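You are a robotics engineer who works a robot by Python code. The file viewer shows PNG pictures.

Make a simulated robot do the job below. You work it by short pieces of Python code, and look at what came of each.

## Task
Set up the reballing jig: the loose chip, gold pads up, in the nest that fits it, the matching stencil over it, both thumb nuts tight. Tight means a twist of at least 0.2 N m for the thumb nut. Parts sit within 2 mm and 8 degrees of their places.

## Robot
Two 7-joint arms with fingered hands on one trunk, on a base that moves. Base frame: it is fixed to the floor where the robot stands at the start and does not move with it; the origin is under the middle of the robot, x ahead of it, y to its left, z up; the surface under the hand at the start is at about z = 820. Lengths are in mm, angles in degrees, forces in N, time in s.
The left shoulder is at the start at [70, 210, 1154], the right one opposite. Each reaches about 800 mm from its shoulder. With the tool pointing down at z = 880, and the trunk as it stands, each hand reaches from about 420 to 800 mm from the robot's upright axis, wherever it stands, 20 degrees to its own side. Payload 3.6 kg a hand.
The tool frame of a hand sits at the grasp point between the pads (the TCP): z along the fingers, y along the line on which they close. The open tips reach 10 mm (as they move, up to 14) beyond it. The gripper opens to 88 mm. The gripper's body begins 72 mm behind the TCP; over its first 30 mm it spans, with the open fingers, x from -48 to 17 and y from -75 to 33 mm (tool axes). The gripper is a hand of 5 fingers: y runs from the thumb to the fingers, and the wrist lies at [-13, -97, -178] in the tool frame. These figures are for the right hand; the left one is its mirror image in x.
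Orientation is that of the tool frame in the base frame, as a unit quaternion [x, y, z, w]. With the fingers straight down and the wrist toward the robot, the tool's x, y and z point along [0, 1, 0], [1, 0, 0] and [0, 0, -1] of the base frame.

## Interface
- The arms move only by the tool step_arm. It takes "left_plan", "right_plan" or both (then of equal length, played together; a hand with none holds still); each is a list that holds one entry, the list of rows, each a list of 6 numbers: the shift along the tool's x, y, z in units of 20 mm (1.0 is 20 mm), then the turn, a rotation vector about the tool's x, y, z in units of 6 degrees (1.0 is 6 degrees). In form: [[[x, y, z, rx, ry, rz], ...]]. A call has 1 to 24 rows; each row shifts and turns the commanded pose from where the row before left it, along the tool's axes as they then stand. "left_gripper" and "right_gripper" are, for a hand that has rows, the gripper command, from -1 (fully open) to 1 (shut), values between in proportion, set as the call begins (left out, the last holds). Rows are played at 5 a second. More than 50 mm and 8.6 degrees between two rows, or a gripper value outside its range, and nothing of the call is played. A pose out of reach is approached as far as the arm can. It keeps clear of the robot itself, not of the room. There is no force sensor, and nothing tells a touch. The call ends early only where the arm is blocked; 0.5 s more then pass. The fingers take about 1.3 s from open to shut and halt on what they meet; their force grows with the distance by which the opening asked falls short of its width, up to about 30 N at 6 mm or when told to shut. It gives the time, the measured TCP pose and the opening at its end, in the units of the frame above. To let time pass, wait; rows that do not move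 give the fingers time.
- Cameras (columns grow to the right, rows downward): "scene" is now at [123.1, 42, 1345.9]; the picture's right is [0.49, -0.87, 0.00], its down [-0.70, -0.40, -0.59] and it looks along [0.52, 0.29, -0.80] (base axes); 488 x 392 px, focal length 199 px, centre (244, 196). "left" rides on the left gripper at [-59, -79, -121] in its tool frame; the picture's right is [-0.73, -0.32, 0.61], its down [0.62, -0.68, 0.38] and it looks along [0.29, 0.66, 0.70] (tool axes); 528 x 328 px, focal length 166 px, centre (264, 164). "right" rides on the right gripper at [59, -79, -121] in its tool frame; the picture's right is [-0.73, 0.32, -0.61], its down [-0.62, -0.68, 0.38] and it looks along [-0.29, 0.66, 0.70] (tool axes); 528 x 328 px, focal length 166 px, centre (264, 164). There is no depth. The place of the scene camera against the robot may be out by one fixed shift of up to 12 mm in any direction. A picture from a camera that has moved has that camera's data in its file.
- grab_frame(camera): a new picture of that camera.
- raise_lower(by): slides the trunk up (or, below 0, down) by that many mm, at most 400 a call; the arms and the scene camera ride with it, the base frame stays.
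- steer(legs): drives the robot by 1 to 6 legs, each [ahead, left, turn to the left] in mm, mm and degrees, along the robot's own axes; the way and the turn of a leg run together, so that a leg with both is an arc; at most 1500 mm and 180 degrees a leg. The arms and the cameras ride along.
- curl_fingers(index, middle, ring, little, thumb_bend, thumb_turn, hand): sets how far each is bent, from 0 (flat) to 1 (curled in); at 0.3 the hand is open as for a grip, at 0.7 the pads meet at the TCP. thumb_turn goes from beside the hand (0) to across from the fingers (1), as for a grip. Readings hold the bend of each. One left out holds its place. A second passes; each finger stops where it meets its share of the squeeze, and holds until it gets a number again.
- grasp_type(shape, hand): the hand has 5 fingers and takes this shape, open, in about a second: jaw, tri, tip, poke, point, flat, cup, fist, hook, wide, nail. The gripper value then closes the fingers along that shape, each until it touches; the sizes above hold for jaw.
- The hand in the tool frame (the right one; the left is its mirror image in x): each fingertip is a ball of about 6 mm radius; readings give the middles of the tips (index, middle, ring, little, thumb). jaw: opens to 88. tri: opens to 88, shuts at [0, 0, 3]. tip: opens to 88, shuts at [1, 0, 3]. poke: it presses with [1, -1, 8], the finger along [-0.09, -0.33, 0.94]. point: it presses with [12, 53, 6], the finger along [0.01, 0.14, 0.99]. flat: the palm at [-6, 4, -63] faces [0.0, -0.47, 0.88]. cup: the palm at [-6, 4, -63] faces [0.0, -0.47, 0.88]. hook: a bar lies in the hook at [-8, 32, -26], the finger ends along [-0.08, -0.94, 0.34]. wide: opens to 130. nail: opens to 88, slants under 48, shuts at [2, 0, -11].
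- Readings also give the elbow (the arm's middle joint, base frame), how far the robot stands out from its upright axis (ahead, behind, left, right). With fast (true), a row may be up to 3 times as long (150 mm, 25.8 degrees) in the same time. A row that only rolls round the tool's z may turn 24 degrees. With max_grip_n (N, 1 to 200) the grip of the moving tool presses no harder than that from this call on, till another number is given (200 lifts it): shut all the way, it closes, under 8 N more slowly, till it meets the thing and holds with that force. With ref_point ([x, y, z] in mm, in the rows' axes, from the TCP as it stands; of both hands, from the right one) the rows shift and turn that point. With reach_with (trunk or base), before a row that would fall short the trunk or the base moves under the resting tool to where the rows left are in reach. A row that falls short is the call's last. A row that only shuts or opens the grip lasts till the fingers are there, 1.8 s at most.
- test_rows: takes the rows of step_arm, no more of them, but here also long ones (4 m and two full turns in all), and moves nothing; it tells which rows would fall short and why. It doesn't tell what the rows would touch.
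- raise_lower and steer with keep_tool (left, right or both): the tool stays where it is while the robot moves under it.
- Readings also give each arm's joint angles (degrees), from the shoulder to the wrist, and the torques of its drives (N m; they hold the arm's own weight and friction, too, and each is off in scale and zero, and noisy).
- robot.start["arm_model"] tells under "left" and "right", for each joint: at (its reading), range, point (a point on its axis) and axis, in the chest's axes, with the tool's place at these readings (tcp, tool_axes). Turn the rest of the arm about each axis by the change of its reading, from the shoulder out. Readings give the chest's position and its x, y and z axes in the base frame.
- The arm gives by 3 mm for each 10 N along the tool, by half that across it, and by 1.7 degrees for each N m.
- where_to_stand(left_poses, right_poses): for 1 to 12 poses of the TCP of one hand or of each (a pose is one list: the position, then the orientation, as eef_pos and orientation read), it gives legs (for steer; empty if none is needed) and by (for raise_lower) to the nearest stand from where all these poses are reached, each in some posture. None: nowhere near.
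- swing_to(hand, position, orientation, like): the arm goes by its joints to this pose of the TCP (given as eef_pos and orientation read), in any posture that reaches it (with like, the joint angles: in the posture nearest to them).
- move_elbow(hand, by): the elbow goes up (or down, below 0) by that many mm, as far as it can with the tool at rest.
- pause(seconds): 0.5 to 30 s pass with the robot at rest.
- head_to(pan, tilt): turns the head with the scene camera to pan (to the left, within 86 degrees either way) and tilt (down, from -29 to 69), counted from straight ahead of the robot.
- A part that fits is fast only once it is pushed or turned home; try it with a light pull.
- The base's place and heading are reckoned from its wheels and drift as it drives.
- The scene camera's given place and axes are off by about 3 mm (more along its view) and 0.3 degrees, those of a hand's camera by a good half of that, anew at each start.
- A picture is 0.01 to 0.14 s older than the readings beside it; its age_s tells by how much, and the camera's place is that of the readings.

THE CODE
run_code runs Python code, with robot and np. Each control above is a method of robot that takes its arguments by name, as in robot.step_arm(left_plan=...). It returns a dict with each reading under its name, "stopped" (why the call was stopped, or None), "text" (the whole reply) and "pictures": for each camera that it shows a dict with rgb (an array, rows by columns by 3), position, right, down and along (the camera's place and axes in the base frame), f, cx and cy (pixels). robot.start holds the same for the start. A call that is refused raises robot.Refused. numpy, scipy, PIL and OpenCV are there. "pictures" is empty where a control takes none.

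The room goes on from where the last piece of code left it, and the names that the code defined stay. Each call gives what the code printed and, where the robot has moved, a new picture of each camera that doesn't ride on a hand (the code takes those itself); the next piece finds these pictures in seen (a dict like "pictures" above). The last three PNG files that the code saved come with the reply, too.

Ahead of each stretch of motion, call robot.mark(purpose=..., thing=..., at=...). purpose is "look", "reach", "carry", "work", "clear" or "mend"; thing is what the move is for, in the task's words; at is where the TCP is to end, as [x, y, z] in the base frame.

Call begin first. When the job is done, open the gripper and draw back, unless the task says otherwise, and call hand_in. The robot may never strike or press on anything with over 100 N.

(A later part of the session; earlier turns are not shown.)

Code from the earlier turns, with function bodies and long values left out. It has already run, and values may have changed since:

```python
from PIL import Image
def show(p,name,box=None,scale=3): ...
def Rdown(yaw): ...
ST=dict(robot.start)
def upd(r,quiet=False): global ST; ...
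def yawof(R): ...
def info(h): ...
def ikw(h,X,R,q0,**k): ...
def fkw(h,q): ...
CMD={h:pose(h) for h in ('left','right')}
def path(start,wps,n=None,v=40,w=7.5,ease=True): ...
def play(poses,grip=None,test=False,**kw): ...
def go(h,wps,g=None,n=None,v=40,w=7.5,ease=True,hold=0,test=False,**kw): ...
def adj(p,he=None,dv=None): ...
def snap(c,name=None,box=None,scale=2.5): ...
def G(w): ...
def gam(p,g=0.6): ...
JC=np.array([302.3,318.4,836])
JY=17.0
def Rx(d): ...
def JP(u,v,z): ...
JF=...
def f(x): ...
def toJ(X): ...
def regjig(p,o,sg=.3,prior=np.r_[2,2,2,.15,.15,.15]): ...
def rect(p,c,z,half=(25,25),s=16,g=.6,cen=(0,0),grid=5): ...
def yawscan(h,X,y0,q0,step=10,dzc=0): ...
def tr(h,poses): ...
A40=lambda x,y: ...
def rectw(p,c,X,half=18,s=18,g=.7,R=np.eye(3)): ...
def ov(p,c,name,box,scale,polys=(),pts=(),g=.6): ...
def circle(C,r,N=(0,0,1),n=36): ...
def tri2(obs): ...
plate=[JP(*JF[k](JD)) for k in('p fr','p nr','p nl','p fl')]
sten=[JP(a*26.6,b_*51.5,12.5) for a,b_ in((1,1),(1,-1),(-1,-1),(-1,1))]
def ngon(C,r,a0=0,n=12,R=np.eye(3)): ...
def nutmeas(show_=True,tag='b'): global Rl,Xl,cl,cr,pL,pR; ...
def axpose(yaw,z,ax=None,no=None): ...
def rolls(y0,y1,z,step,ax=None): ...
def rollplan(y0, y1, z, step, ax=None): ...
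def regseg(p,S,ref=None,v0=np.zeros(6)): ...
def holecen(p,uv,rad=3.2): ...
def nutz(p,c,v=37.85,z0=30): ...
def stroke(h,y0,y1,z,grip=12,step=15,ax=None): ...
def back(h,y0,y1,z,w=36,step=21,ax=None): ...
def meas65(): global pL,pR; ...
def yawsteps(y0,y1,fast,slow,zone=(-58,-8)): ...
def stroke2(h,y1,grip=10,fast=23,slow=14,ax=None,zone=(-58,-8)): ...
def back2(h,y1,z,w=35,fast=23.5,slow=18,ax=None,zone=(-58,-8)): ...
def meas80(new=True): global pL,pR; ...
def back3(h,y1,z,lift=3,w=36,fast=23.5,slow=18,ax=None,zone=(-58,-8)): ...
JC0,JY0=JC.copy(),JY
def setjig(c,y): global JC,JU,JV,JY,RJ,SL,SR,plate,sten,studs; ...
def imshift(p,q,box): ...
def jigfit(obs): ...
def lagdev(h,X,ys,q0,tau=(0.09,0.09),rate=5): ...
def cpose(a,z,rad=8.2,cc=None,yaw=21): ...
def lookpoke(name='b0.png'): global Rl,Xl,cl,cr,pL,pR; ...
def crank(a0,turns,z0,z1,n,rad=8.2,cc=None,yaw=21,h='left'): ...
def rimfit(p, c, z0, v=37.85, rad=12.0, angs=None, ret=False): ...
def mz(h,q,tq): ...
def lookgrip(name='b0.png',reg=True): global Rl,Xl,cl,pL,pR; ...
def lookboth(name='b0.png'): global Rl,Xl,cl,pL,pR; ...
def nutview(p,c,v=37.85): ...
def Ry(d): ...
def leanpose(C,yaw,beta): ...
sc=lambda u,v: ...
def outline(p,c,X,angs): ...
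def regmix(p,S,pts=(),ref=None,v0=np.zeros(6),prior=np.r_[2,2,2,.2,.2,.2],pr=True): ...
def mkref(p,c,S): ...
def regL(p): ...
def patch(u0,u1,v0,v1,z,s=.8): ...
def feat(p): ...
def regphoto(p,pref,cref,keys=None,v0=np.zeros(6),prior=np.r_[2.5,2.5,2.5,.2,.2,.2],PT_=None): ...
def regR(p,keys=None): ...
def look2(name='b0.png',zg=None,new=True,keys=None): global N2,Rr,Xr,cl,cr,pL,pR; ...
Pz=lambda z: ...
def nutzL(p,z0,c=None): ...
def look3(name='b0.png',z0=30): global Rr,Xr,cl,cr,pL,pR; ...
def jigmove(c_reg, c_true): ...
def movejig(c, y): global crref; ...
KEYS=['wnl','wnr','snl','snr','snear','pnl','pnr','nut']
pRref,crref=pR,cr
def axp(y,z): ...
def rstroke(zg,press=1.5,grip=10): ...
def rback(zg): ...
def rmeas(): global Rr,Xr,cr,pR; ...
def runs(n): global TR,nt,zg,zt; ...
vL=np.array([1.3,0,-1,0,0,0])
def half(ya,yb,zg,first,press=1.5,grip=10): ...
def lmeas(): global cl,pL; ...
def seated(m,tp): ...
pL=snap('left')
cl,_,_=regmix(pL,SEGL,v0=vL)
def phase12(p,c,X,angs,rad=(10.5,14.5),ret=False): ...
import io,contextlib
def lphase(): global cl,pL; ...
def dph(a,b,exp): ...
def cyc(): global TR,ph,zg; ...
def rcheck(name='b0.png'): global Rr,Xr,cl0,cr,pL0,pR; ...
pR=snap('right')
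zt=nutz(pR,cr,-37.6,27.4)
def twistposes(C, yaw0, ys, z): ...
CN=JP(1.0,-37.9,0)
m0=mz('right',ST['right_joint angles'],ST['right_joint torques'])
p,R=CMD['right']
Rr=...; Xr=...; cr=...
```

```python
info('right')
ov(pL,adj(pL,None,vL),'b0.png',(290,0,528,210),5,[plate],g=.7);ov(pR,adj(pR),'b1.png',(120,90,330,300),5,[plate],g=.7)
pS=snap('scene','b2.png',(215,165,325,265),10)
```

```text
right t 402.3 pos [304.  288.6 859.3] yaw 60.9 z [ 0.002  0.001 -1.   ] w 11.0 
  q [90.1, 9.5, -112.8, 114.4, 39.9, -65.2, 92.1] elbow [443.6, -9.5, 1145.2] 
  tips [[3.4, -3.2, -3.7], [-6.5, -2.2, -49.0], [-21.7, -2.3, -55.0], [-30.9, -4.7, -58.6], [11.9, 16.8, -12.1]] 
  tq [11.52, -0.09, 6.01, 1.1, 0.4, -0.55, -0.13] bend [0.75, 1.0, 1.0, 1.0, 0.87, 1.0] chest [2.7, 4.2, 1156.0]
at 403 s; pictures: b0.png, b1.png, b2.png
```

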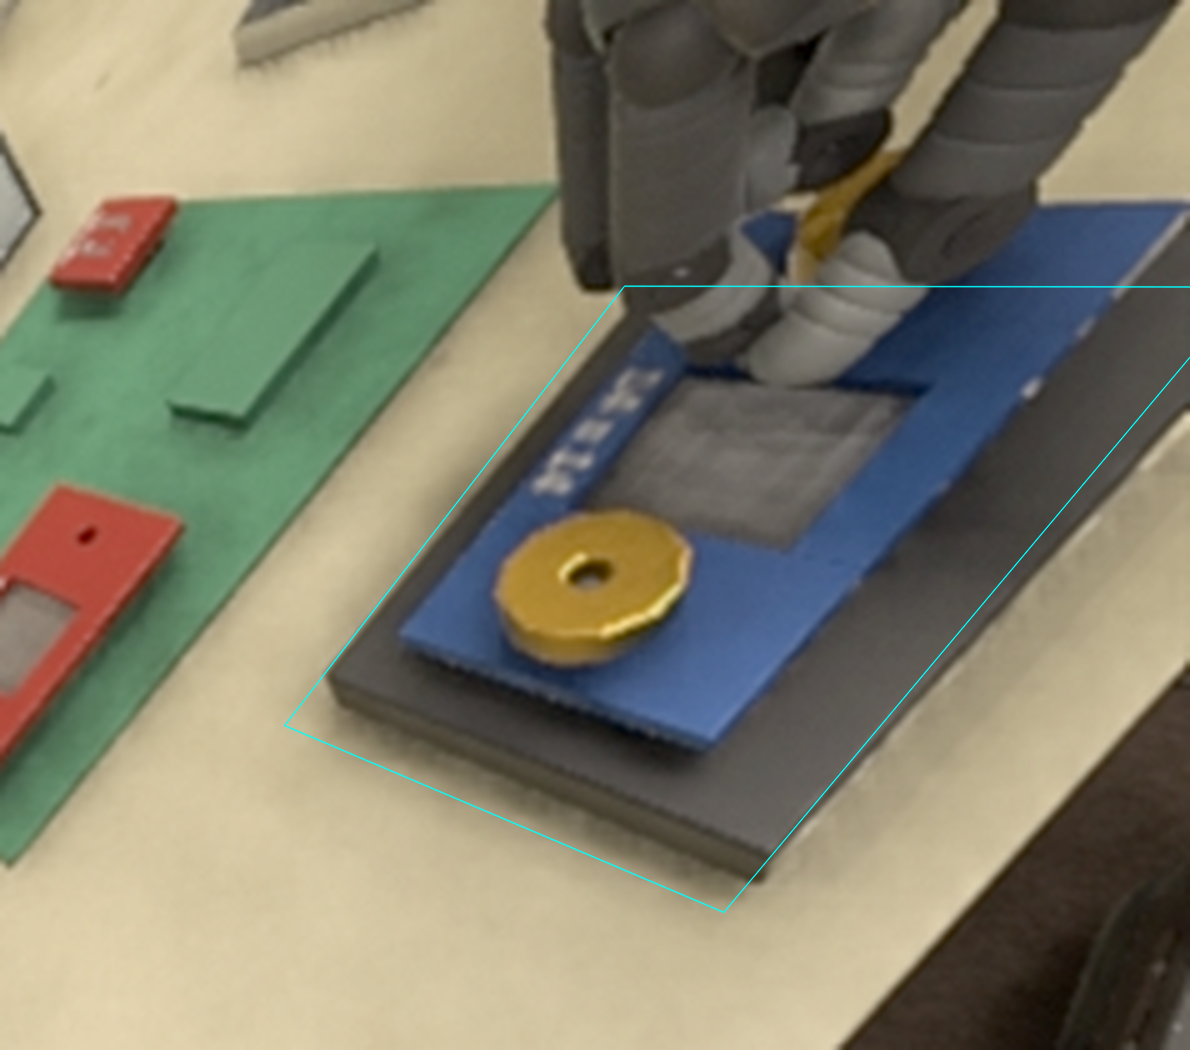

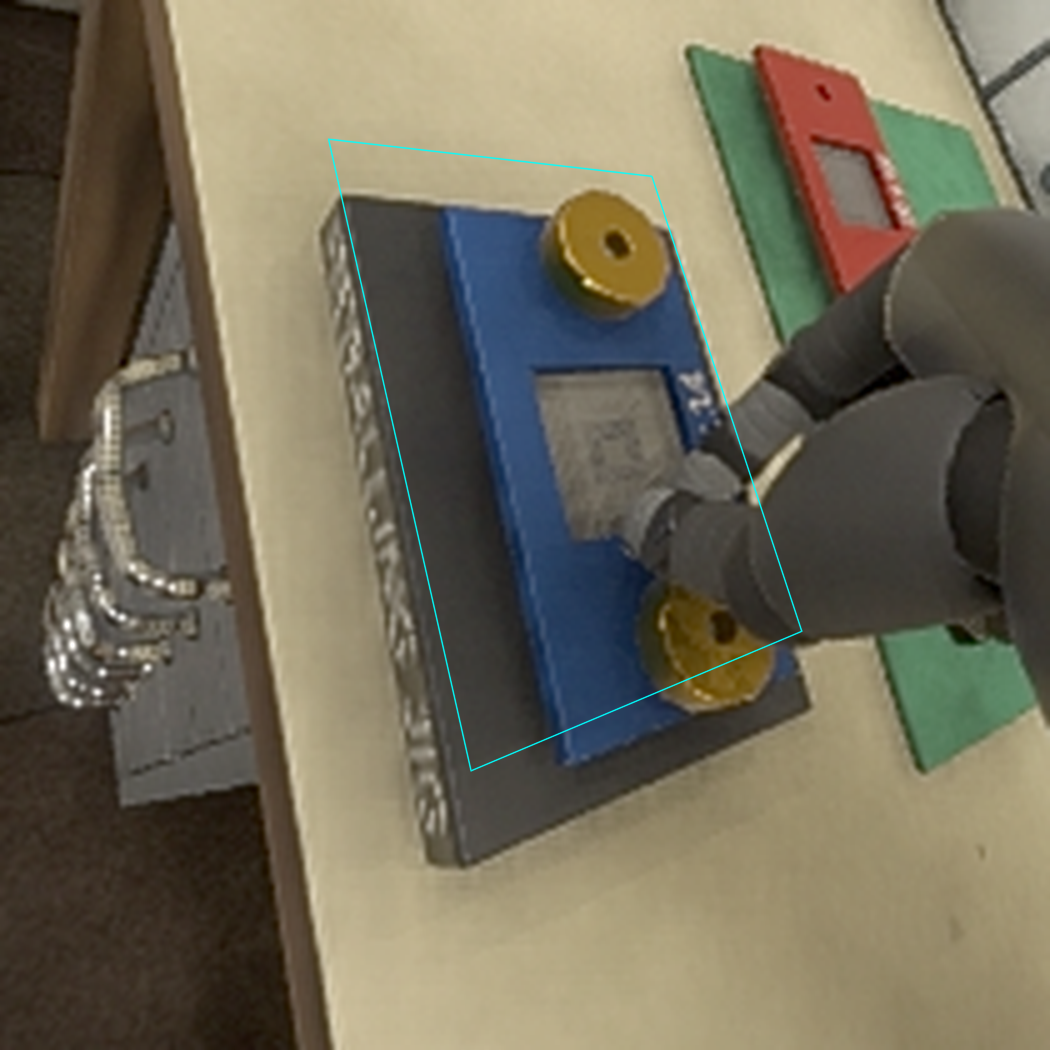

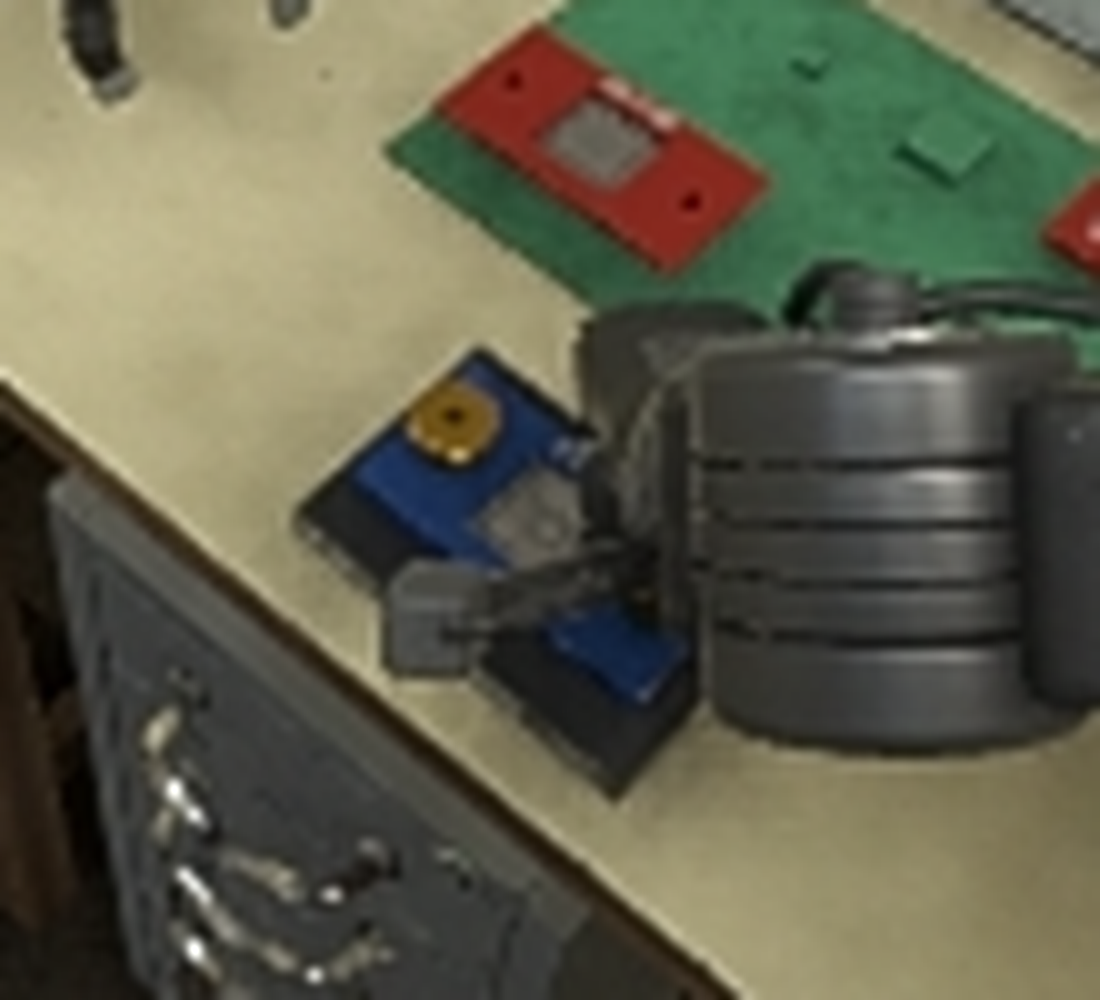

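```python
b=np.array([120,90]);oR={'p nl':b+np.array([341,196])/5,'p nr':b+np.array([466,865])/5,'p fr':b+np.array([811,708])/5,'nut l':holecen(pR,b+np.array([617,243])/5,2.6)}
xr=jigfit([(adj(pR,None,np.array([-1.2,.4,-.8,0,0,.2])),oR,1)])
movejig(xr[:2],xr[2]);print('from start',(JC-JC0).round(1),JY-JY0)
AL=JP(0.9,37.6,0)
q=np.array(ST['right_joint angles'])
for y in(61,75,85,70,55,40):
    q,e=ikw('right',AL+[0,0,26],Rdown(y),q,it=60,margin=1);p_,R_,ps=fkw('right',q);print(y,q.round(0),round(e,1),'elbow',ps[3].round(0),'cam',(p_+R_@[59,-79,-121]).round(0))
robot.mark(purpose='mend',thing='thumb nut',at=[float(v) for v in CMD['right'][0]+[0,0,24]])
p,R=CMD['right']
play({'right':[(p+R[:,1]*a+[0,0,z],R) for a,z in((1.5,4),(3,13),(3,24))]})
robot.mark(purpose='reach',thing='thumb nut',at=[float(v) for v in AL+[0,0,26]])
go('right',[(AL+[0,0,50],Rdown(75))],g=G(44),n=7,hold=1);info('right')
pR=snap('right','b0.png',(150,110,350,328),5);pL=snap('left');show(gam(pL,.7),'b1.png',(290,0,528,210),5)
```

```text
[294.65 309.02  16.  ] [ 0.1 -0.5 -0.2  0.4  0.6 -0.2  0.  -0.1]
from start [-7.6 -9.4  0. ] -0.9978023996577043
61 [  89.   -1. -110.  101.   45.  -64.   89.] 0.1 elbow [ 417.   37. 1141.] cam [195. 305. 983.]
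75 [  91.    2. -112.  102.   47.  -52.   75.] 0.1 elbow [ 426.   24. 1148.] cam [208. 284. 983.]
85 [  92.    3. -113.  101.   52.  -44.   64.] 0.1 elbow [ 430.   19. 1156.] cam [219. 272. 983.]
70 [  90.    1. -111.  102.   46.  -57.   80.] 0.2 elbow [ 423.   28. 1144.] cam [203. 291. 983.]
55 [  88.   -2. -109.  101.   45.  -69.   93.] 0.1 elbow [ 412.   42. 1135.] cam [191. 314. 983.]
40 [  86.   -6. -108.   98.   46.  -80.  105.] 0.1 elbow [ 398.   59. 1127.] cam [187. 340. 983.]
right err [-1.3 -0.4 -0.3] [0.14 0.08 0.04] w 1.2
right err [ 0.4 -1.3  2. ] [0.01 0.11 0.07] w 43.5
right t 406.5 pos [285.6 344.1 888. ] yaw 75.1 z [-0.002  0.    -1.   ] w 43.5 
  q [92.9, 3.5, -109.5, 103.9, 50.3, -53.9, 73.8] elbow [426.5, 18.1, 1166.3] 
  tips [[-0.2, 27.6, 3.3], [-6.0, -2.9, -39.7], [-20.4, -5.7, -46.9], [-31.5, -7.1, -51.9], [-0.8, -27.8, 2.8]] 
  tq [12.64, -0.04, 7.02, -1.14, -0.23, 0.14, -0.02] bend [0.5, 0.93, 0.95, 0.96, 0.51, 1.0] chest [2.0, 3.2, 1158.6]
at 406 s; pictures: scene, b0.png, b1.png
```

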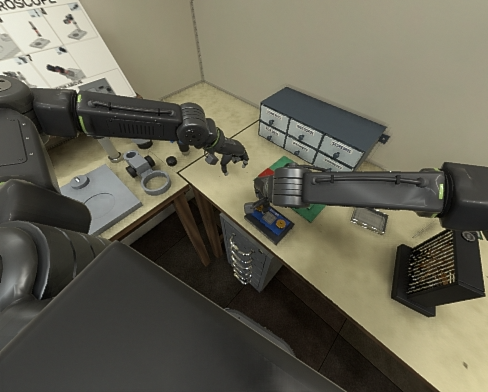

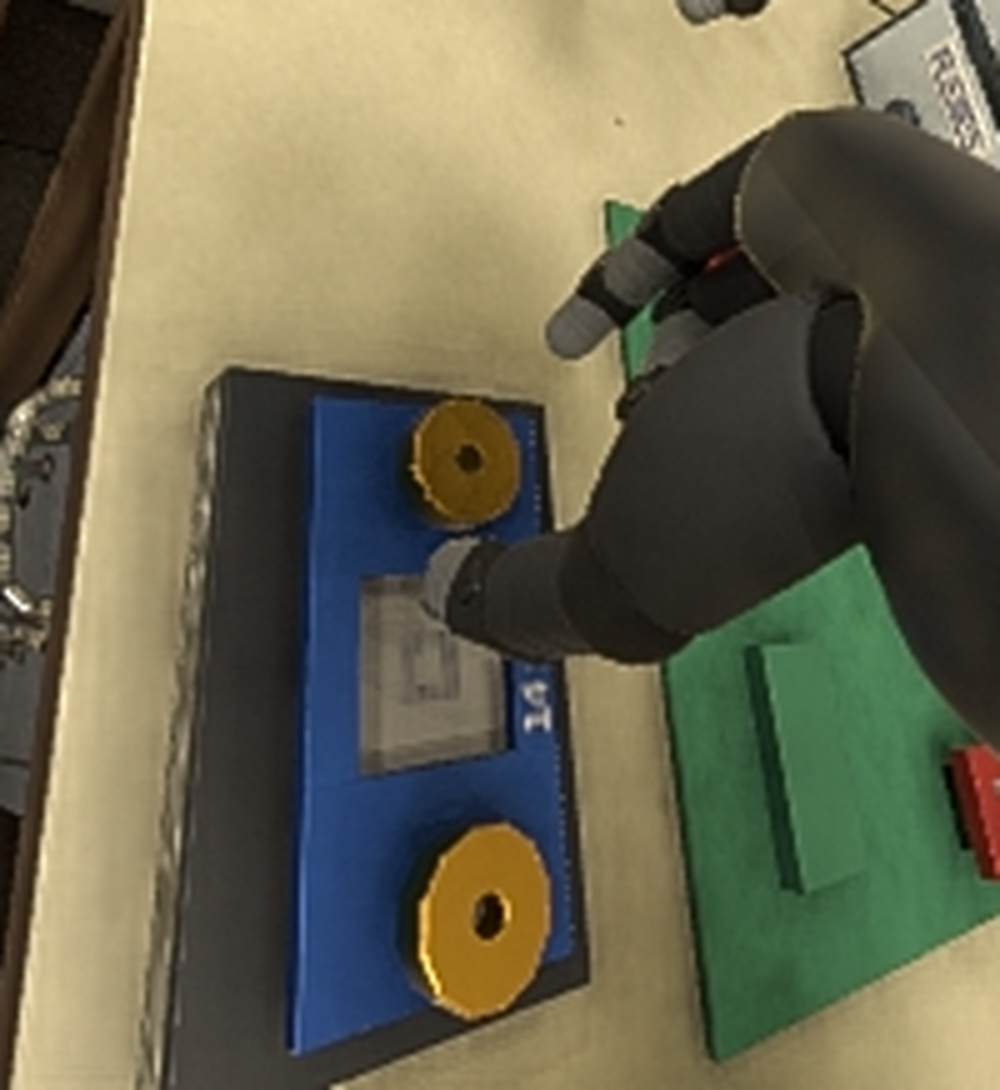

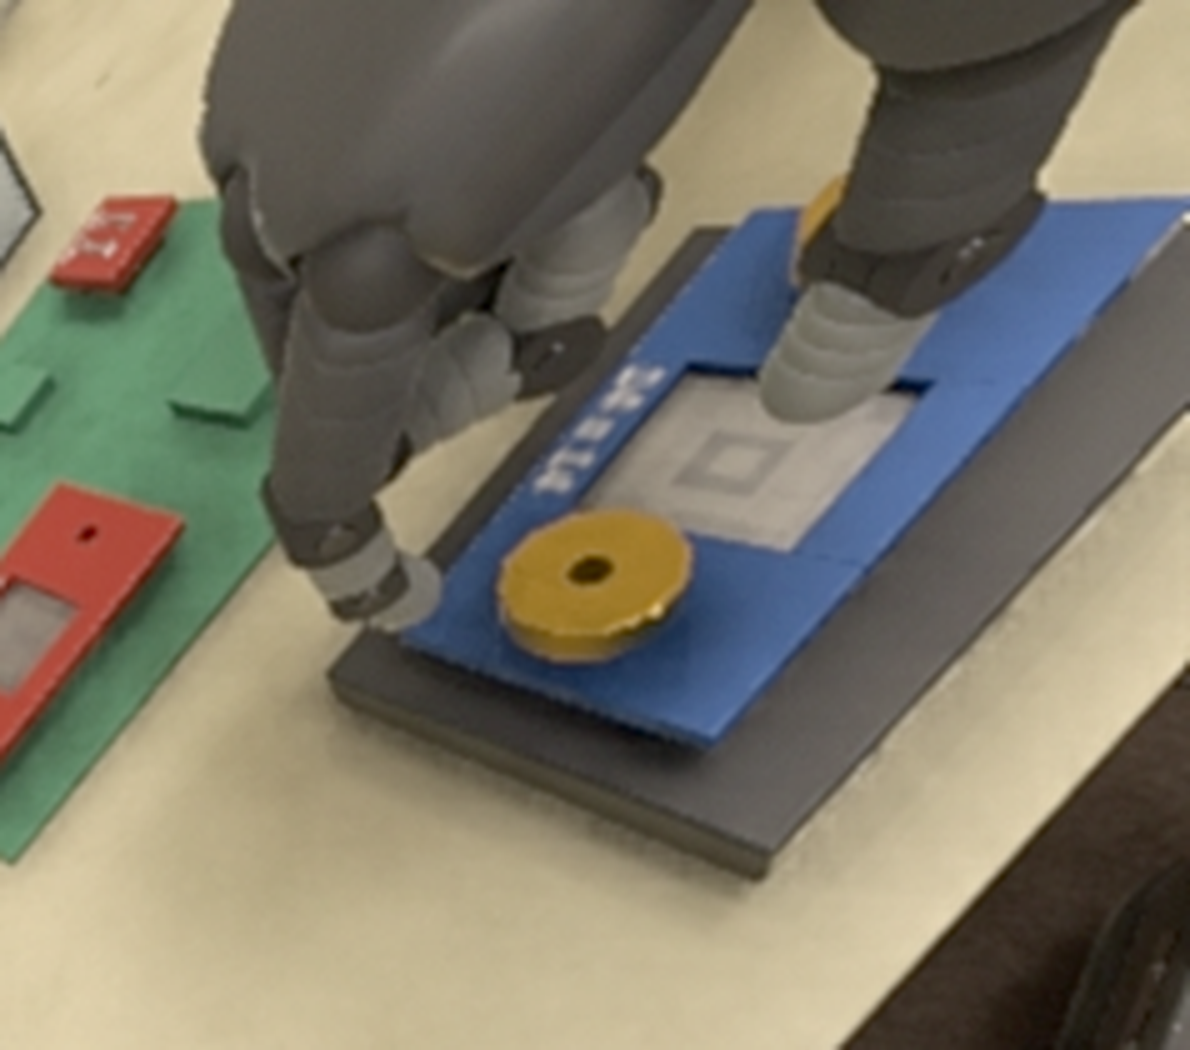

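```python
b=np.array([150,110]);oR={'p nl':b+np.array([227,366])/5,'p fl':b+np.array([545,405])/5,'p fr':b+np.array([590,982])/5,'nut l':holecen(pR,b+np.array([469,458])/5,2.8)}
JF['nut r']=lambda D:(0.1,-37.6,27.4);oR['nut r']=b+np.array([489,916])/5
cr,Xr,Rr=regjig(pR,oR);pRref,crref=pR,cr
print('tcp',toJ(Xr).round(2),'cmd',toJ(CMD['right'][0]).round(2),'nut in tool',(Rr.T@(JP(0,37.85,27.4)-Xr)).round(2))
SEGL={'near':((-41.13,-35,0),(-41.13,55,0)),'far':((41.13,25,0),(41.13,55,0)),'left':((-35,61.04,0),(35,61.04,0))}
cl,_,_=regmix(pL,{k:SEGL[k] for k in('near','left')},[((0,37.85,27.4),holecen(pL,np.array([290,0])+np.array([591,570])/5,4.5)),((41.13,61.04,0),np.array([290,0])+np.array([327,678])/5),((41.13,-61.04,0),np.array([290,0])+np.array([697,228])/5)],v0=vL)
def phJ(p,c,v,a0,a1):
    ph,am=phase12(p,c,JP(0.05,v,27.4),np.arange(a0,a1,2.));return round((ph-JY)%30,1),am
print('right nut',[phJ(pR,cr,-37.6,a,a+140) for a in(-110,-40,30)],'was',[(x-17.84)%30 for x in(26.3,28.1,24.3)])
print('left nut R',[phJ(pR,cr,37.85,a,a+140) for a in(-10,30)],'L',[phJ(pL,cl,37.85,a,a+130) for a in(-130,-90,-50)])
Image.fromarray(np.concatenate([rect(pR,cr,27.4,(18,18),15,.7,(0,-37.6),100),rect(pR,cr,27.4,(18,18),15,.7,(0,37.85),100),rect(pL,cl,27.4,(18,18),15,.7,(0,37.85),100)],1)).save('b0.png')
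r=upd(robot.curl_fingers(index=0.95,middle=0.52,ring=0.95,little=0.95,thumb_bend=0.52,thumb_turn=1.0,hand='right'));info('right')
pR=snap('right','b1.png',(190,130,330,260),7)
```

```text
dv [-0.33  0.64 -0.32 -0.04 -0.06  0.13] res [-0.1  0.1 -0.1 -0.1  0.3 -0.   0.   0.1 -0.1 -0.1]
tcp [ 0.8  36.96 49.67] cmd [ 0.9 37.6 50. ] nut in tool [ 1.12  0.35 22.27]
dv [ 1.09 -2.21 -1.71  0.24 -0.32  0.25] rms 1.67 {'near': np.float64(-0.08), 'left': np.float64(-0.05)} [array([0.08, 0.86]), array([-0.23, -0.39]), array([-0.09,  0.06])]
right nut [(np.float64(11.1), np.float64(0.14)), (np.float64(9.6), np.float64(0.16)), (np.float64(10.1), np.float64(0.15))] was [8.46, 10.260000000000002, 6.460000000000001]
left nut R [(np.float64(12.8), np.float64(0.13)), (np.float64(12.0), np.float64(0.07))] L [(np.float64(19.7), np.float64(0.08)), (np.float64(7.5), np.float64(0.08)), (np.float64(7.5), np.float64(0.02))]
right t 407.8 pos [285.7 344.1 888. ] yaw 75.1 z [-0.002  0.    -1.   ] w 8.8 
  q [93.0, 3.5, -109.5, 103.9, 50.3, -53.9, 73.8] elbow [426.5, 18.1, 1166.3] 
  tips [[4.4, -12.6, -17.3], [-8.8, 15.3, -10.0], [-21.0, -12.6, -44.2], [-28.9, -11.0, -49.7], [-0.4, -26.4, 2.4]] 
  tq [12.24, 0.28, 7.07, -0.76, -0.31, 0.01, 0.01] bend [0.83, 0.71, 0.95, 0.95, 0.55, 1.0] chest [2.0, 3.3, 1158.6]
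at 408 s; pictures: scene, b0.png, b1.png
```

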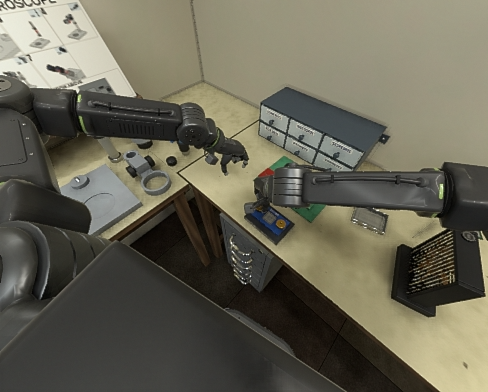

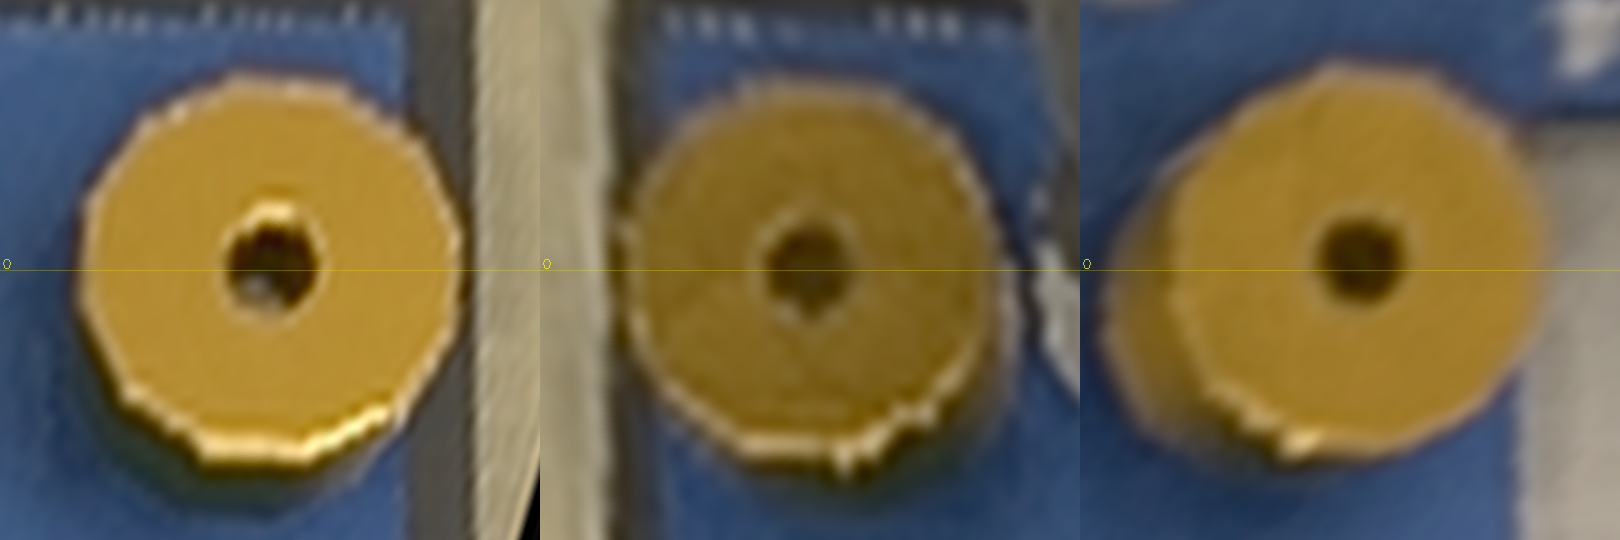

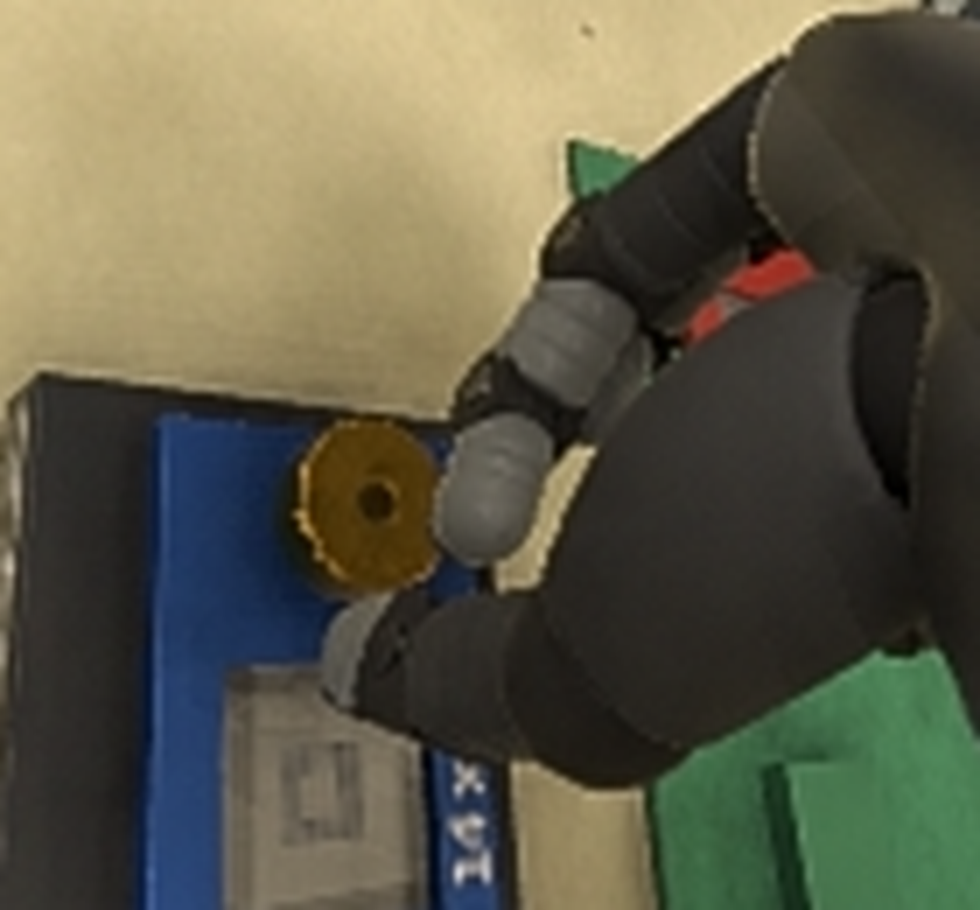

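```python
p,R=CMD['right'];tg=p+R@np.array([5.6,0.3,10])
go('right',[(tg,R)],n=5,hold=2);info('right')
PT2={'wnl':patch(-19,-9,9,19,12.5),'snl':patch(-30,-18,46,56,12.5),'snear':patch(-28,-22,-20,40,12.5,1.2),'pnl':patch(-44,-33,55,66,0),'wnr':patch(-19,-9,-19,-9,12.5),'pleft':patch(-30,-5,58,65,0),'nutr':patch(-13,13,-45,-23,27.4,1.0)}
def regR2(p): return regphoto(p,pRref,crref,PT_=PT2)
pR=snap('right');cr,Xr,Rr=regR2(pR);print('tcp',toJ(Xr).round(2),'nut in tool',(Rr.T@(JP(0,37.85,27.4)-Xr)).round(2))
ov(pR,cr,'b0.png',(190,130,330,260),7,[circle(JP(0,37.85,27.4),12)],[Xr+Rr@np.array(t) for t in ST['right_fingertips']],g=.7);
```

```text
right err [-1.2 -1.8  0.5] [-0.1   0.13  0.07] w 32.0
right t 409.4 pos [278.6 345.3 876.5] yaw 75.1 z [-0.002 -0.002 -1.   ] w 32.0 
  q [91.4, 2.3, -110.0, 103.2, 48.4, -54.3, 75.0] elbow [424.9, 24.9, 1153.8] 
  tips [[3.8, -9.8, -41.4], [-8.8, 26.5, 2.9], [-21.0, -12.6, -44.2], [-28.9, -11.0, -49.7], [0.3, -27.8, 2.6]] 
  tq [12.03, 0.36, 7.07, -0.61, -0.31, 0.01, 0.0] bend [0.95, 0.52, 0.95, 0.95, 0.55, 1.0] chest [2.0, 3.3, 1158.6]
dv [-1.37  1.14 -1.87 -0.07 -0.17  0.08] {'wnl': 0.9, 'snl': 0.99, 'snear': 0.99, 'pnl': 1.0, 'wnr': 0.99, 'pleft': 1.0, 'nutr': 0.99}
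tcp [-5.07 40.81 38.86] nut in tool [-5.84  0.04 11.48]
at 409 s; pictures: scene, b0.png
```

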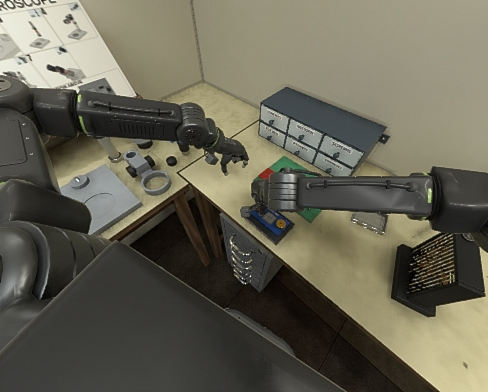

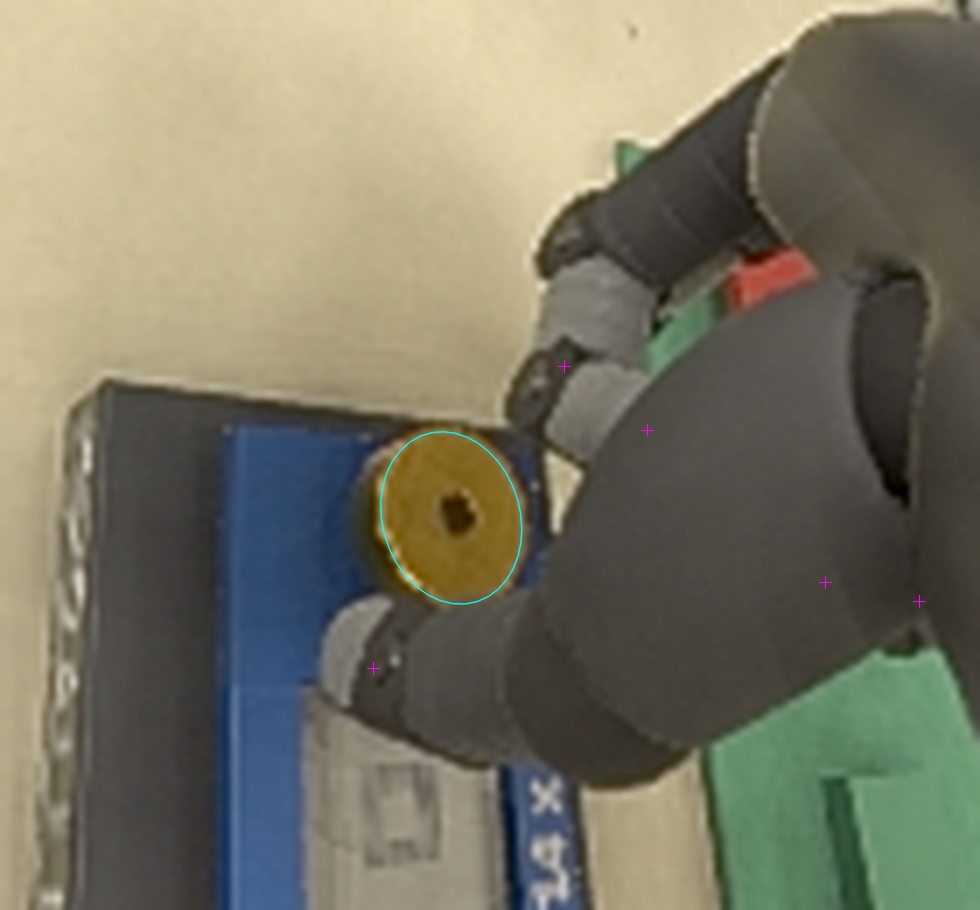

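```python
p,R=CMD['right'];NX=-4.4
CN=p+R@np.array([-1.2+NX,0,0])
def tw(yaw,z,sh=0,C=None):
    C=CN if C is None else C;R=Rdown(yaw)@Rx(-2);return np.r_[C[:2],836+z]-R[:,0]*(NX-sh),R
go('right',[tw(75,26.0)],n=4,hold=1);m0=mz('right',ST['right_joint angles'],ST['right_joint torques']);print('free',m0)
pR=snap('right');cr,Xr,Rr=regR2(pR);print('tcp',toJ(Xr).round(2),'nut in tool',(Rr.T@(JP(0,37.85,27.4)-Xr)).round(2))
nt=Rr.T@(JP(0,37.85,27.4)-Xr)
VV=37.85
def tcheck(name='b0.png'):
    global pR,pL,cr,Xr,Rr,cl,NVs
    pR=snap('right');pL=snap('left');cr,Xr,Rr=regR2(pR)
    print('t',ST['time'],'Mz',mz('right',ST['right_joint angles'],ST['right_joint torques']),'tips',np.array(ST['right_fingertips'])[[1,4]].tolist(),'bend',ST['right_bend'])
    print('nut in tool',(Rr.T@(JP(0,VV,27.4)-Xr)).round(2),'jig yaw vs hand',round(yawof(pR['tool'][1])-yawof(Rr),2),'left pic shift',imshift(pLt,pL,(440,150,480,185)),imshift(pLt,pL,(290,30,330,100)))
    NVs.append(np.concatenate([rect(pR,cr,27.4,(18,18),13,.7,(0,VV),100),rect(pL,cl,27.4,(18,18),13,.7,(0,VV),100)],0))
    Image.fromarray(np.concatenate(NVs[-4:],1)).save(name)
NVs=[];pLt=snap('left');tcheck()
if abs(nt[0]-NX)<1.5 and abs(nt[1])<2:
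    robot.mark(purpose='work',thing='thumb nut',at=[float(v) for v in tw(60,24)[0]])
    r=upd(robot.curl_fingers(middle=0.68,thumb_bend=0.68,hand='right'));tcheck()
```

```text
right err [ 0.1 -0.7  0. ] [0.08 0.02 0.17] w 32.1
free (0.053, array([-0.41, -0.21,  0.2 ]))
dv [ 0.8   2.41 -3.49 -1.01 -0.53 -0.22] {'wnl': 0.28, 'snl': 0.96, 'snear': 0.98, 'pnl': 0.99, 'wnr': 0.94, 'pleft': 0.98, 'nutr': 0.91}
tcp [-2.52 41.52 22.81] nut in tool [-4.11 -1.75 -4.57]
dv [ 0.78  2.39 -3.45 -1.01 -0.54 -0.23] {'wnl': 0.28, 'snl': 0.96, 'snear': 0.98, 'pnl': 0.99, 'wnr': 0.94, 'pleft': 0.98, 'nutr': 0.91}
t 410.6 Mz (0.053, array([-0.41, -0.21,  0.2 ])) tips [[-8.8, 26.5, 2.9], [-0.2, -26.2, 3.2]] bend [0.95, 0.52, 0.95, 0.95, 0.55, 1.0]
nut in tool [-4.12 -1.72 -4.52] jig yaw vs hand 0.21 left pic shift (array([-0.01,  0.  ], dtype=float32), 1.0) (array([-0.01, -0.01], dtype=float32), 1.0)
dv [-1.22  1.5  -0.55 -0.23 -0.13 -0.17] {'wnl': 0.9, 'snl': 0.95, 'snear': 0.99, 'pnl': 0.99, 'wnr': 0.98, 'pleft': 0.98, 'nutr': 0.99}
t 412.0 Mz (0.06, array([-0.85, -0.16,  0.21])) tips [[-9.9, 16.6, 6.1], [-0.3, -14.1, 2.6]] bend [0.95, 0.58, 0.95, 0.95, 0.65, 1.0]
nut in tool [-4.51  1.24 -0.81] jig yaw vs hand 0.16 left pic shift (array([-0.5,  0. ], dtype=float32), 0.996) (array([-0.28,  0.14], dtype=float32), 0.982)
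at 412 s; pictures: scene, b0.png
```

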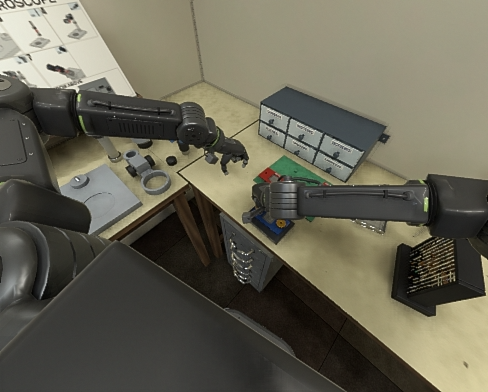

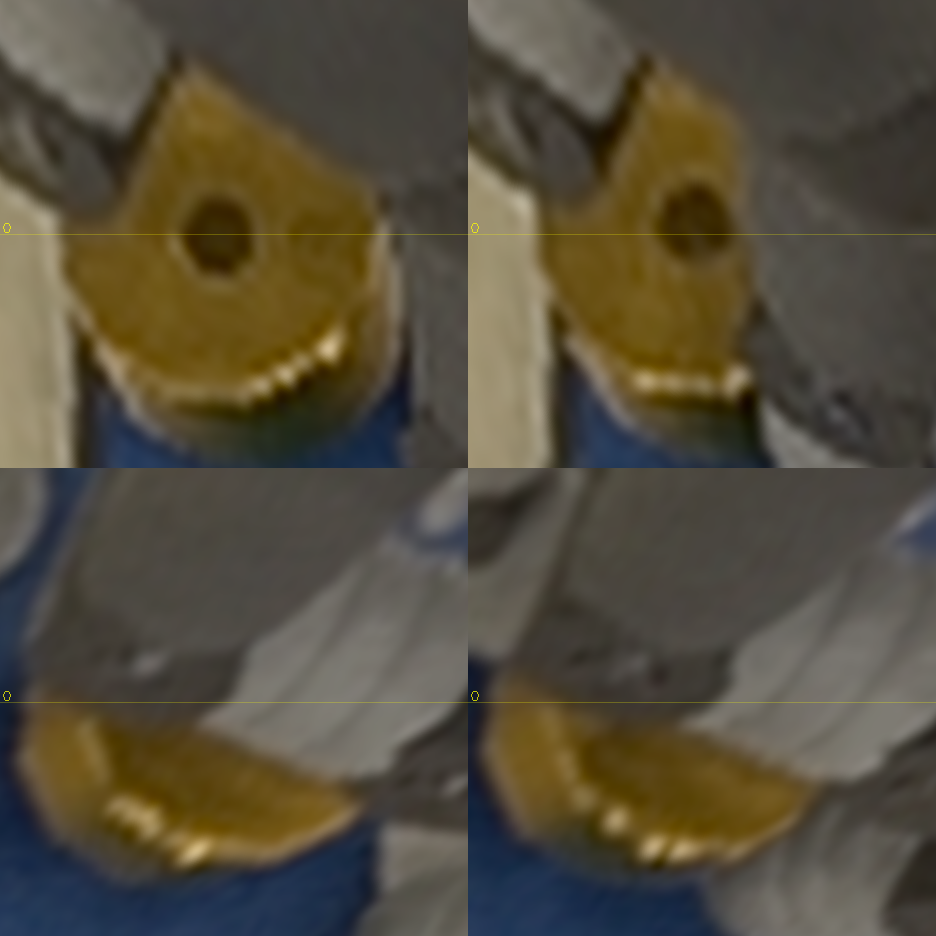

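```python
del PT2['wnl']
play({'right':[tw(71,25.0,.6),tw(67,24.5,1.2)]});tcheck()
```

```text
right err [-1.7 -2.5  3.6] [ 0.31 -0.13  0.16] w 29.9
dv [-0.76 -0.16 -0.94  0.05 -0.08  0.15] {'snl': 0.98, 'snear': 0.98, 'pnl': 0.98, 'wnr': 0.97, 'pleft': 1.0, 'nutr': 0.99}
t 412.9 Mz (0.077, array([-0.77, -0.27,  0.28])) tips [[-9.0, 16.2, 6.8], [-2.1, -13.6, 3.2]] bend [0.95, 0.58, 0.95, 0.95, 0.65, 1.0]
nut in tool [-4.85  1.11 -1.72] jig yaw vs hand -0.16 left pic shift (array([-0.82,  0.21], dtype=float32), 0.985) (array([-0.14,  0.21], dtype=float32), 0.99)
at 413 s; pictures: scene, b0.png
```

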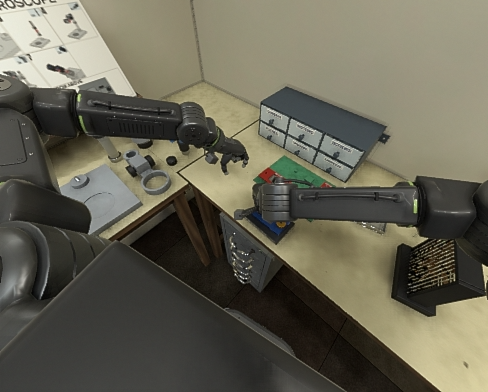

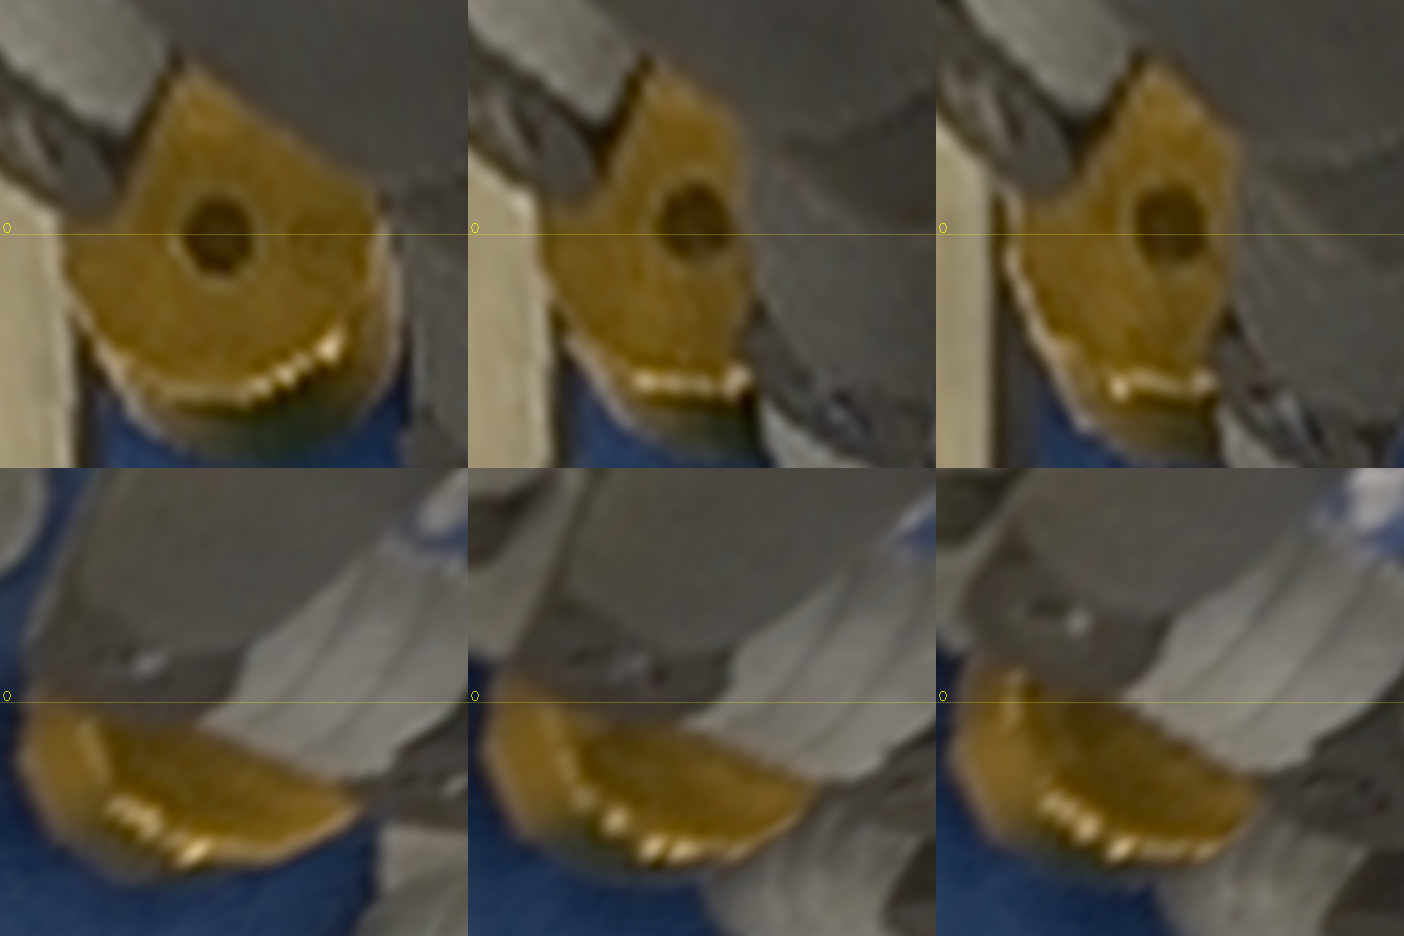

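```python
play({'right':[tw(63,24.3,1.5),tw(59,24.0,1.7)]});tcheck()
```

```text
right err [-0.8 -0.4  3.4] [ 0.31 -0.25  0.15] w 30.7
dv [-1.9   0.11 -2.76  0.17 -0.04 -0.02] {'snl': 0.99, 'snear': 0.98, 'pnl': 0.97, 'wnr': 0.96, 'pleft': 0.99, 'nutr': 0.98}
t 413.9 Mz (0.082, array([ 0.47, -0.23,  0.18])) tips [[-8.8, 15.0, 5.9], [-0.7, -15.8, 3.4]] bend [0.95, 0.6, 0.95, 0.95, 0.7, 1.0]
nut in tool [-5.57 -0.26 -2.2 ] jig yaw vs hand 0.02 left pic shift (array([-0.9,  0.2], dtype=float32), 0.987) (array([-0.19,  0.13], dtype=float32), 0.984)
at 414 s; pictures: scene, b0.png
```

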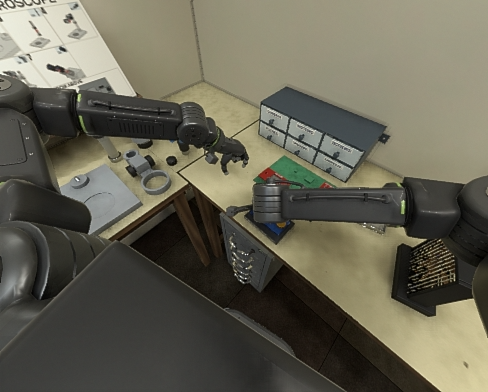

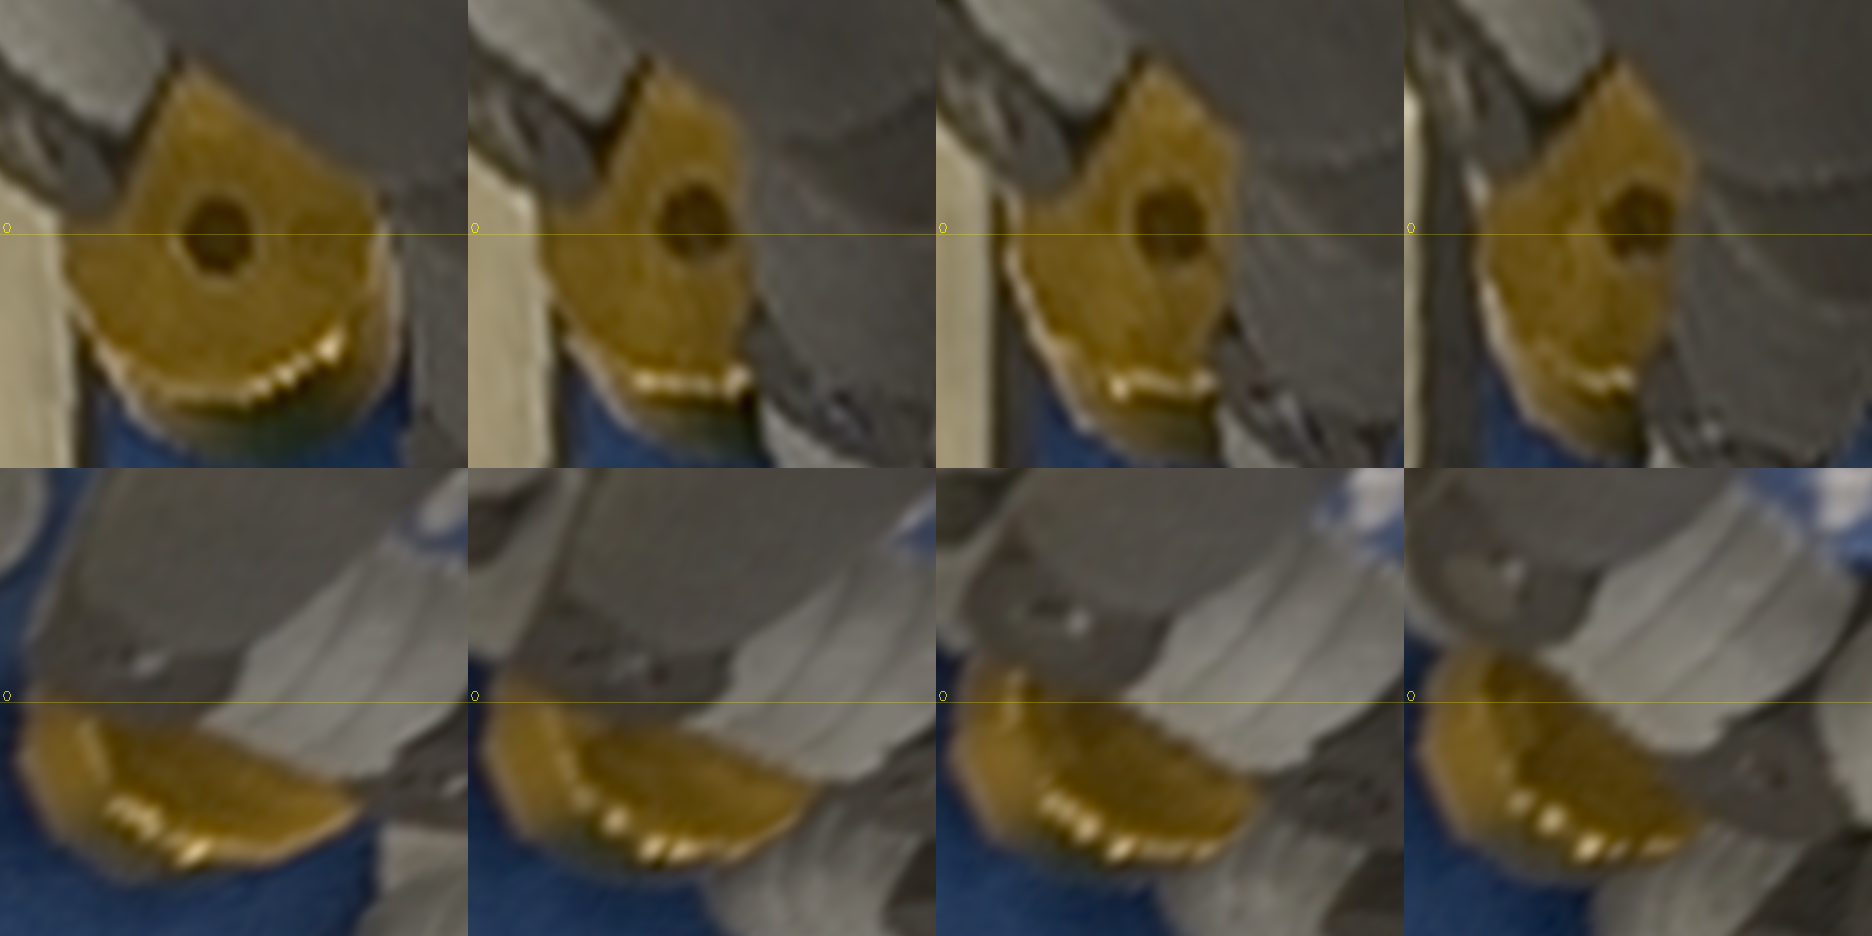

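```python
import inspect
info('right')
print(ST.keys())
tcheck()
```

```text
right t 413.9 pos [279.2 348.4 863.4] yaw 59.1 z [ 0.022  0.035 -0.999] w 30.7 
  q [87.0, -1.1, -109.2, 102.7, 40.6, -68.0, 91.6] elbow [413.9, 37.1, 1129.1] 
  tips [[3.8, -9.8, -41.4], [-8.8, 15.0, 5.9], [-21.0, -12.6, -44.2], [-28.9, -11.0, -49.7], [-0.7, -15.8, 3.4]] 
  tq [9.03, -0.59, 3.75, -0.43, 0.44, -0.28, 0.0] bend [0.95, 0.6, 0.95, 0.95, 0.7, 1.0] chest [1.3, 2.4, 1155.4]
dict_keys(['stopped', 'text', 'time', 'left_eef_pos', 'left_orientation', 'left_gripper_width', 'left_shape', 'left_bend', 'left_fingertips', 'left_joint angles', 'left_joint torques', 'left_elbow', 'right_eef_pos', 'right_orientation', 'right_gripper_width', 'right_shape', 'right_bend', 'right_fingertips', 'right_joint angles', 'right_joint torques', 'right_elbow', "right joints allow a turn about the tool's z of", 'trunk travel left (down, up)', 'robot x, y, heading', 'stands out', 'chest position', 'chest axes', 'head pan, tilt', 'pictures'])
dv [-1.88  0.12 -2.76  0.17 -0.04 -0.03] {'snl': 0.99, 'snear': 0.98, 'pnl': 0.97, 'wnr': 0.96, 'pleft': 0.99, 'nutr': 0.98}
t 413.9 Mz (0.082, array([ 0.47, -0.23,  0.18])) tips [[-8.8, 15.0, 5.9], [-0.7, -15.8, 3.4]] bend [0.95, 0.6, 0.95, 0.95, 0.7, 1.0]
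nut in tool [-5.56 -0.28 -2.21] jig yaw vs hand 0.03 left pic shift (array([-0.89,  0.2 ], dtype=float32), 0.987) (array([-0.2 ,  0.16], dtype=float32), 0.986)
at 414 s; pictures: b0.png
```

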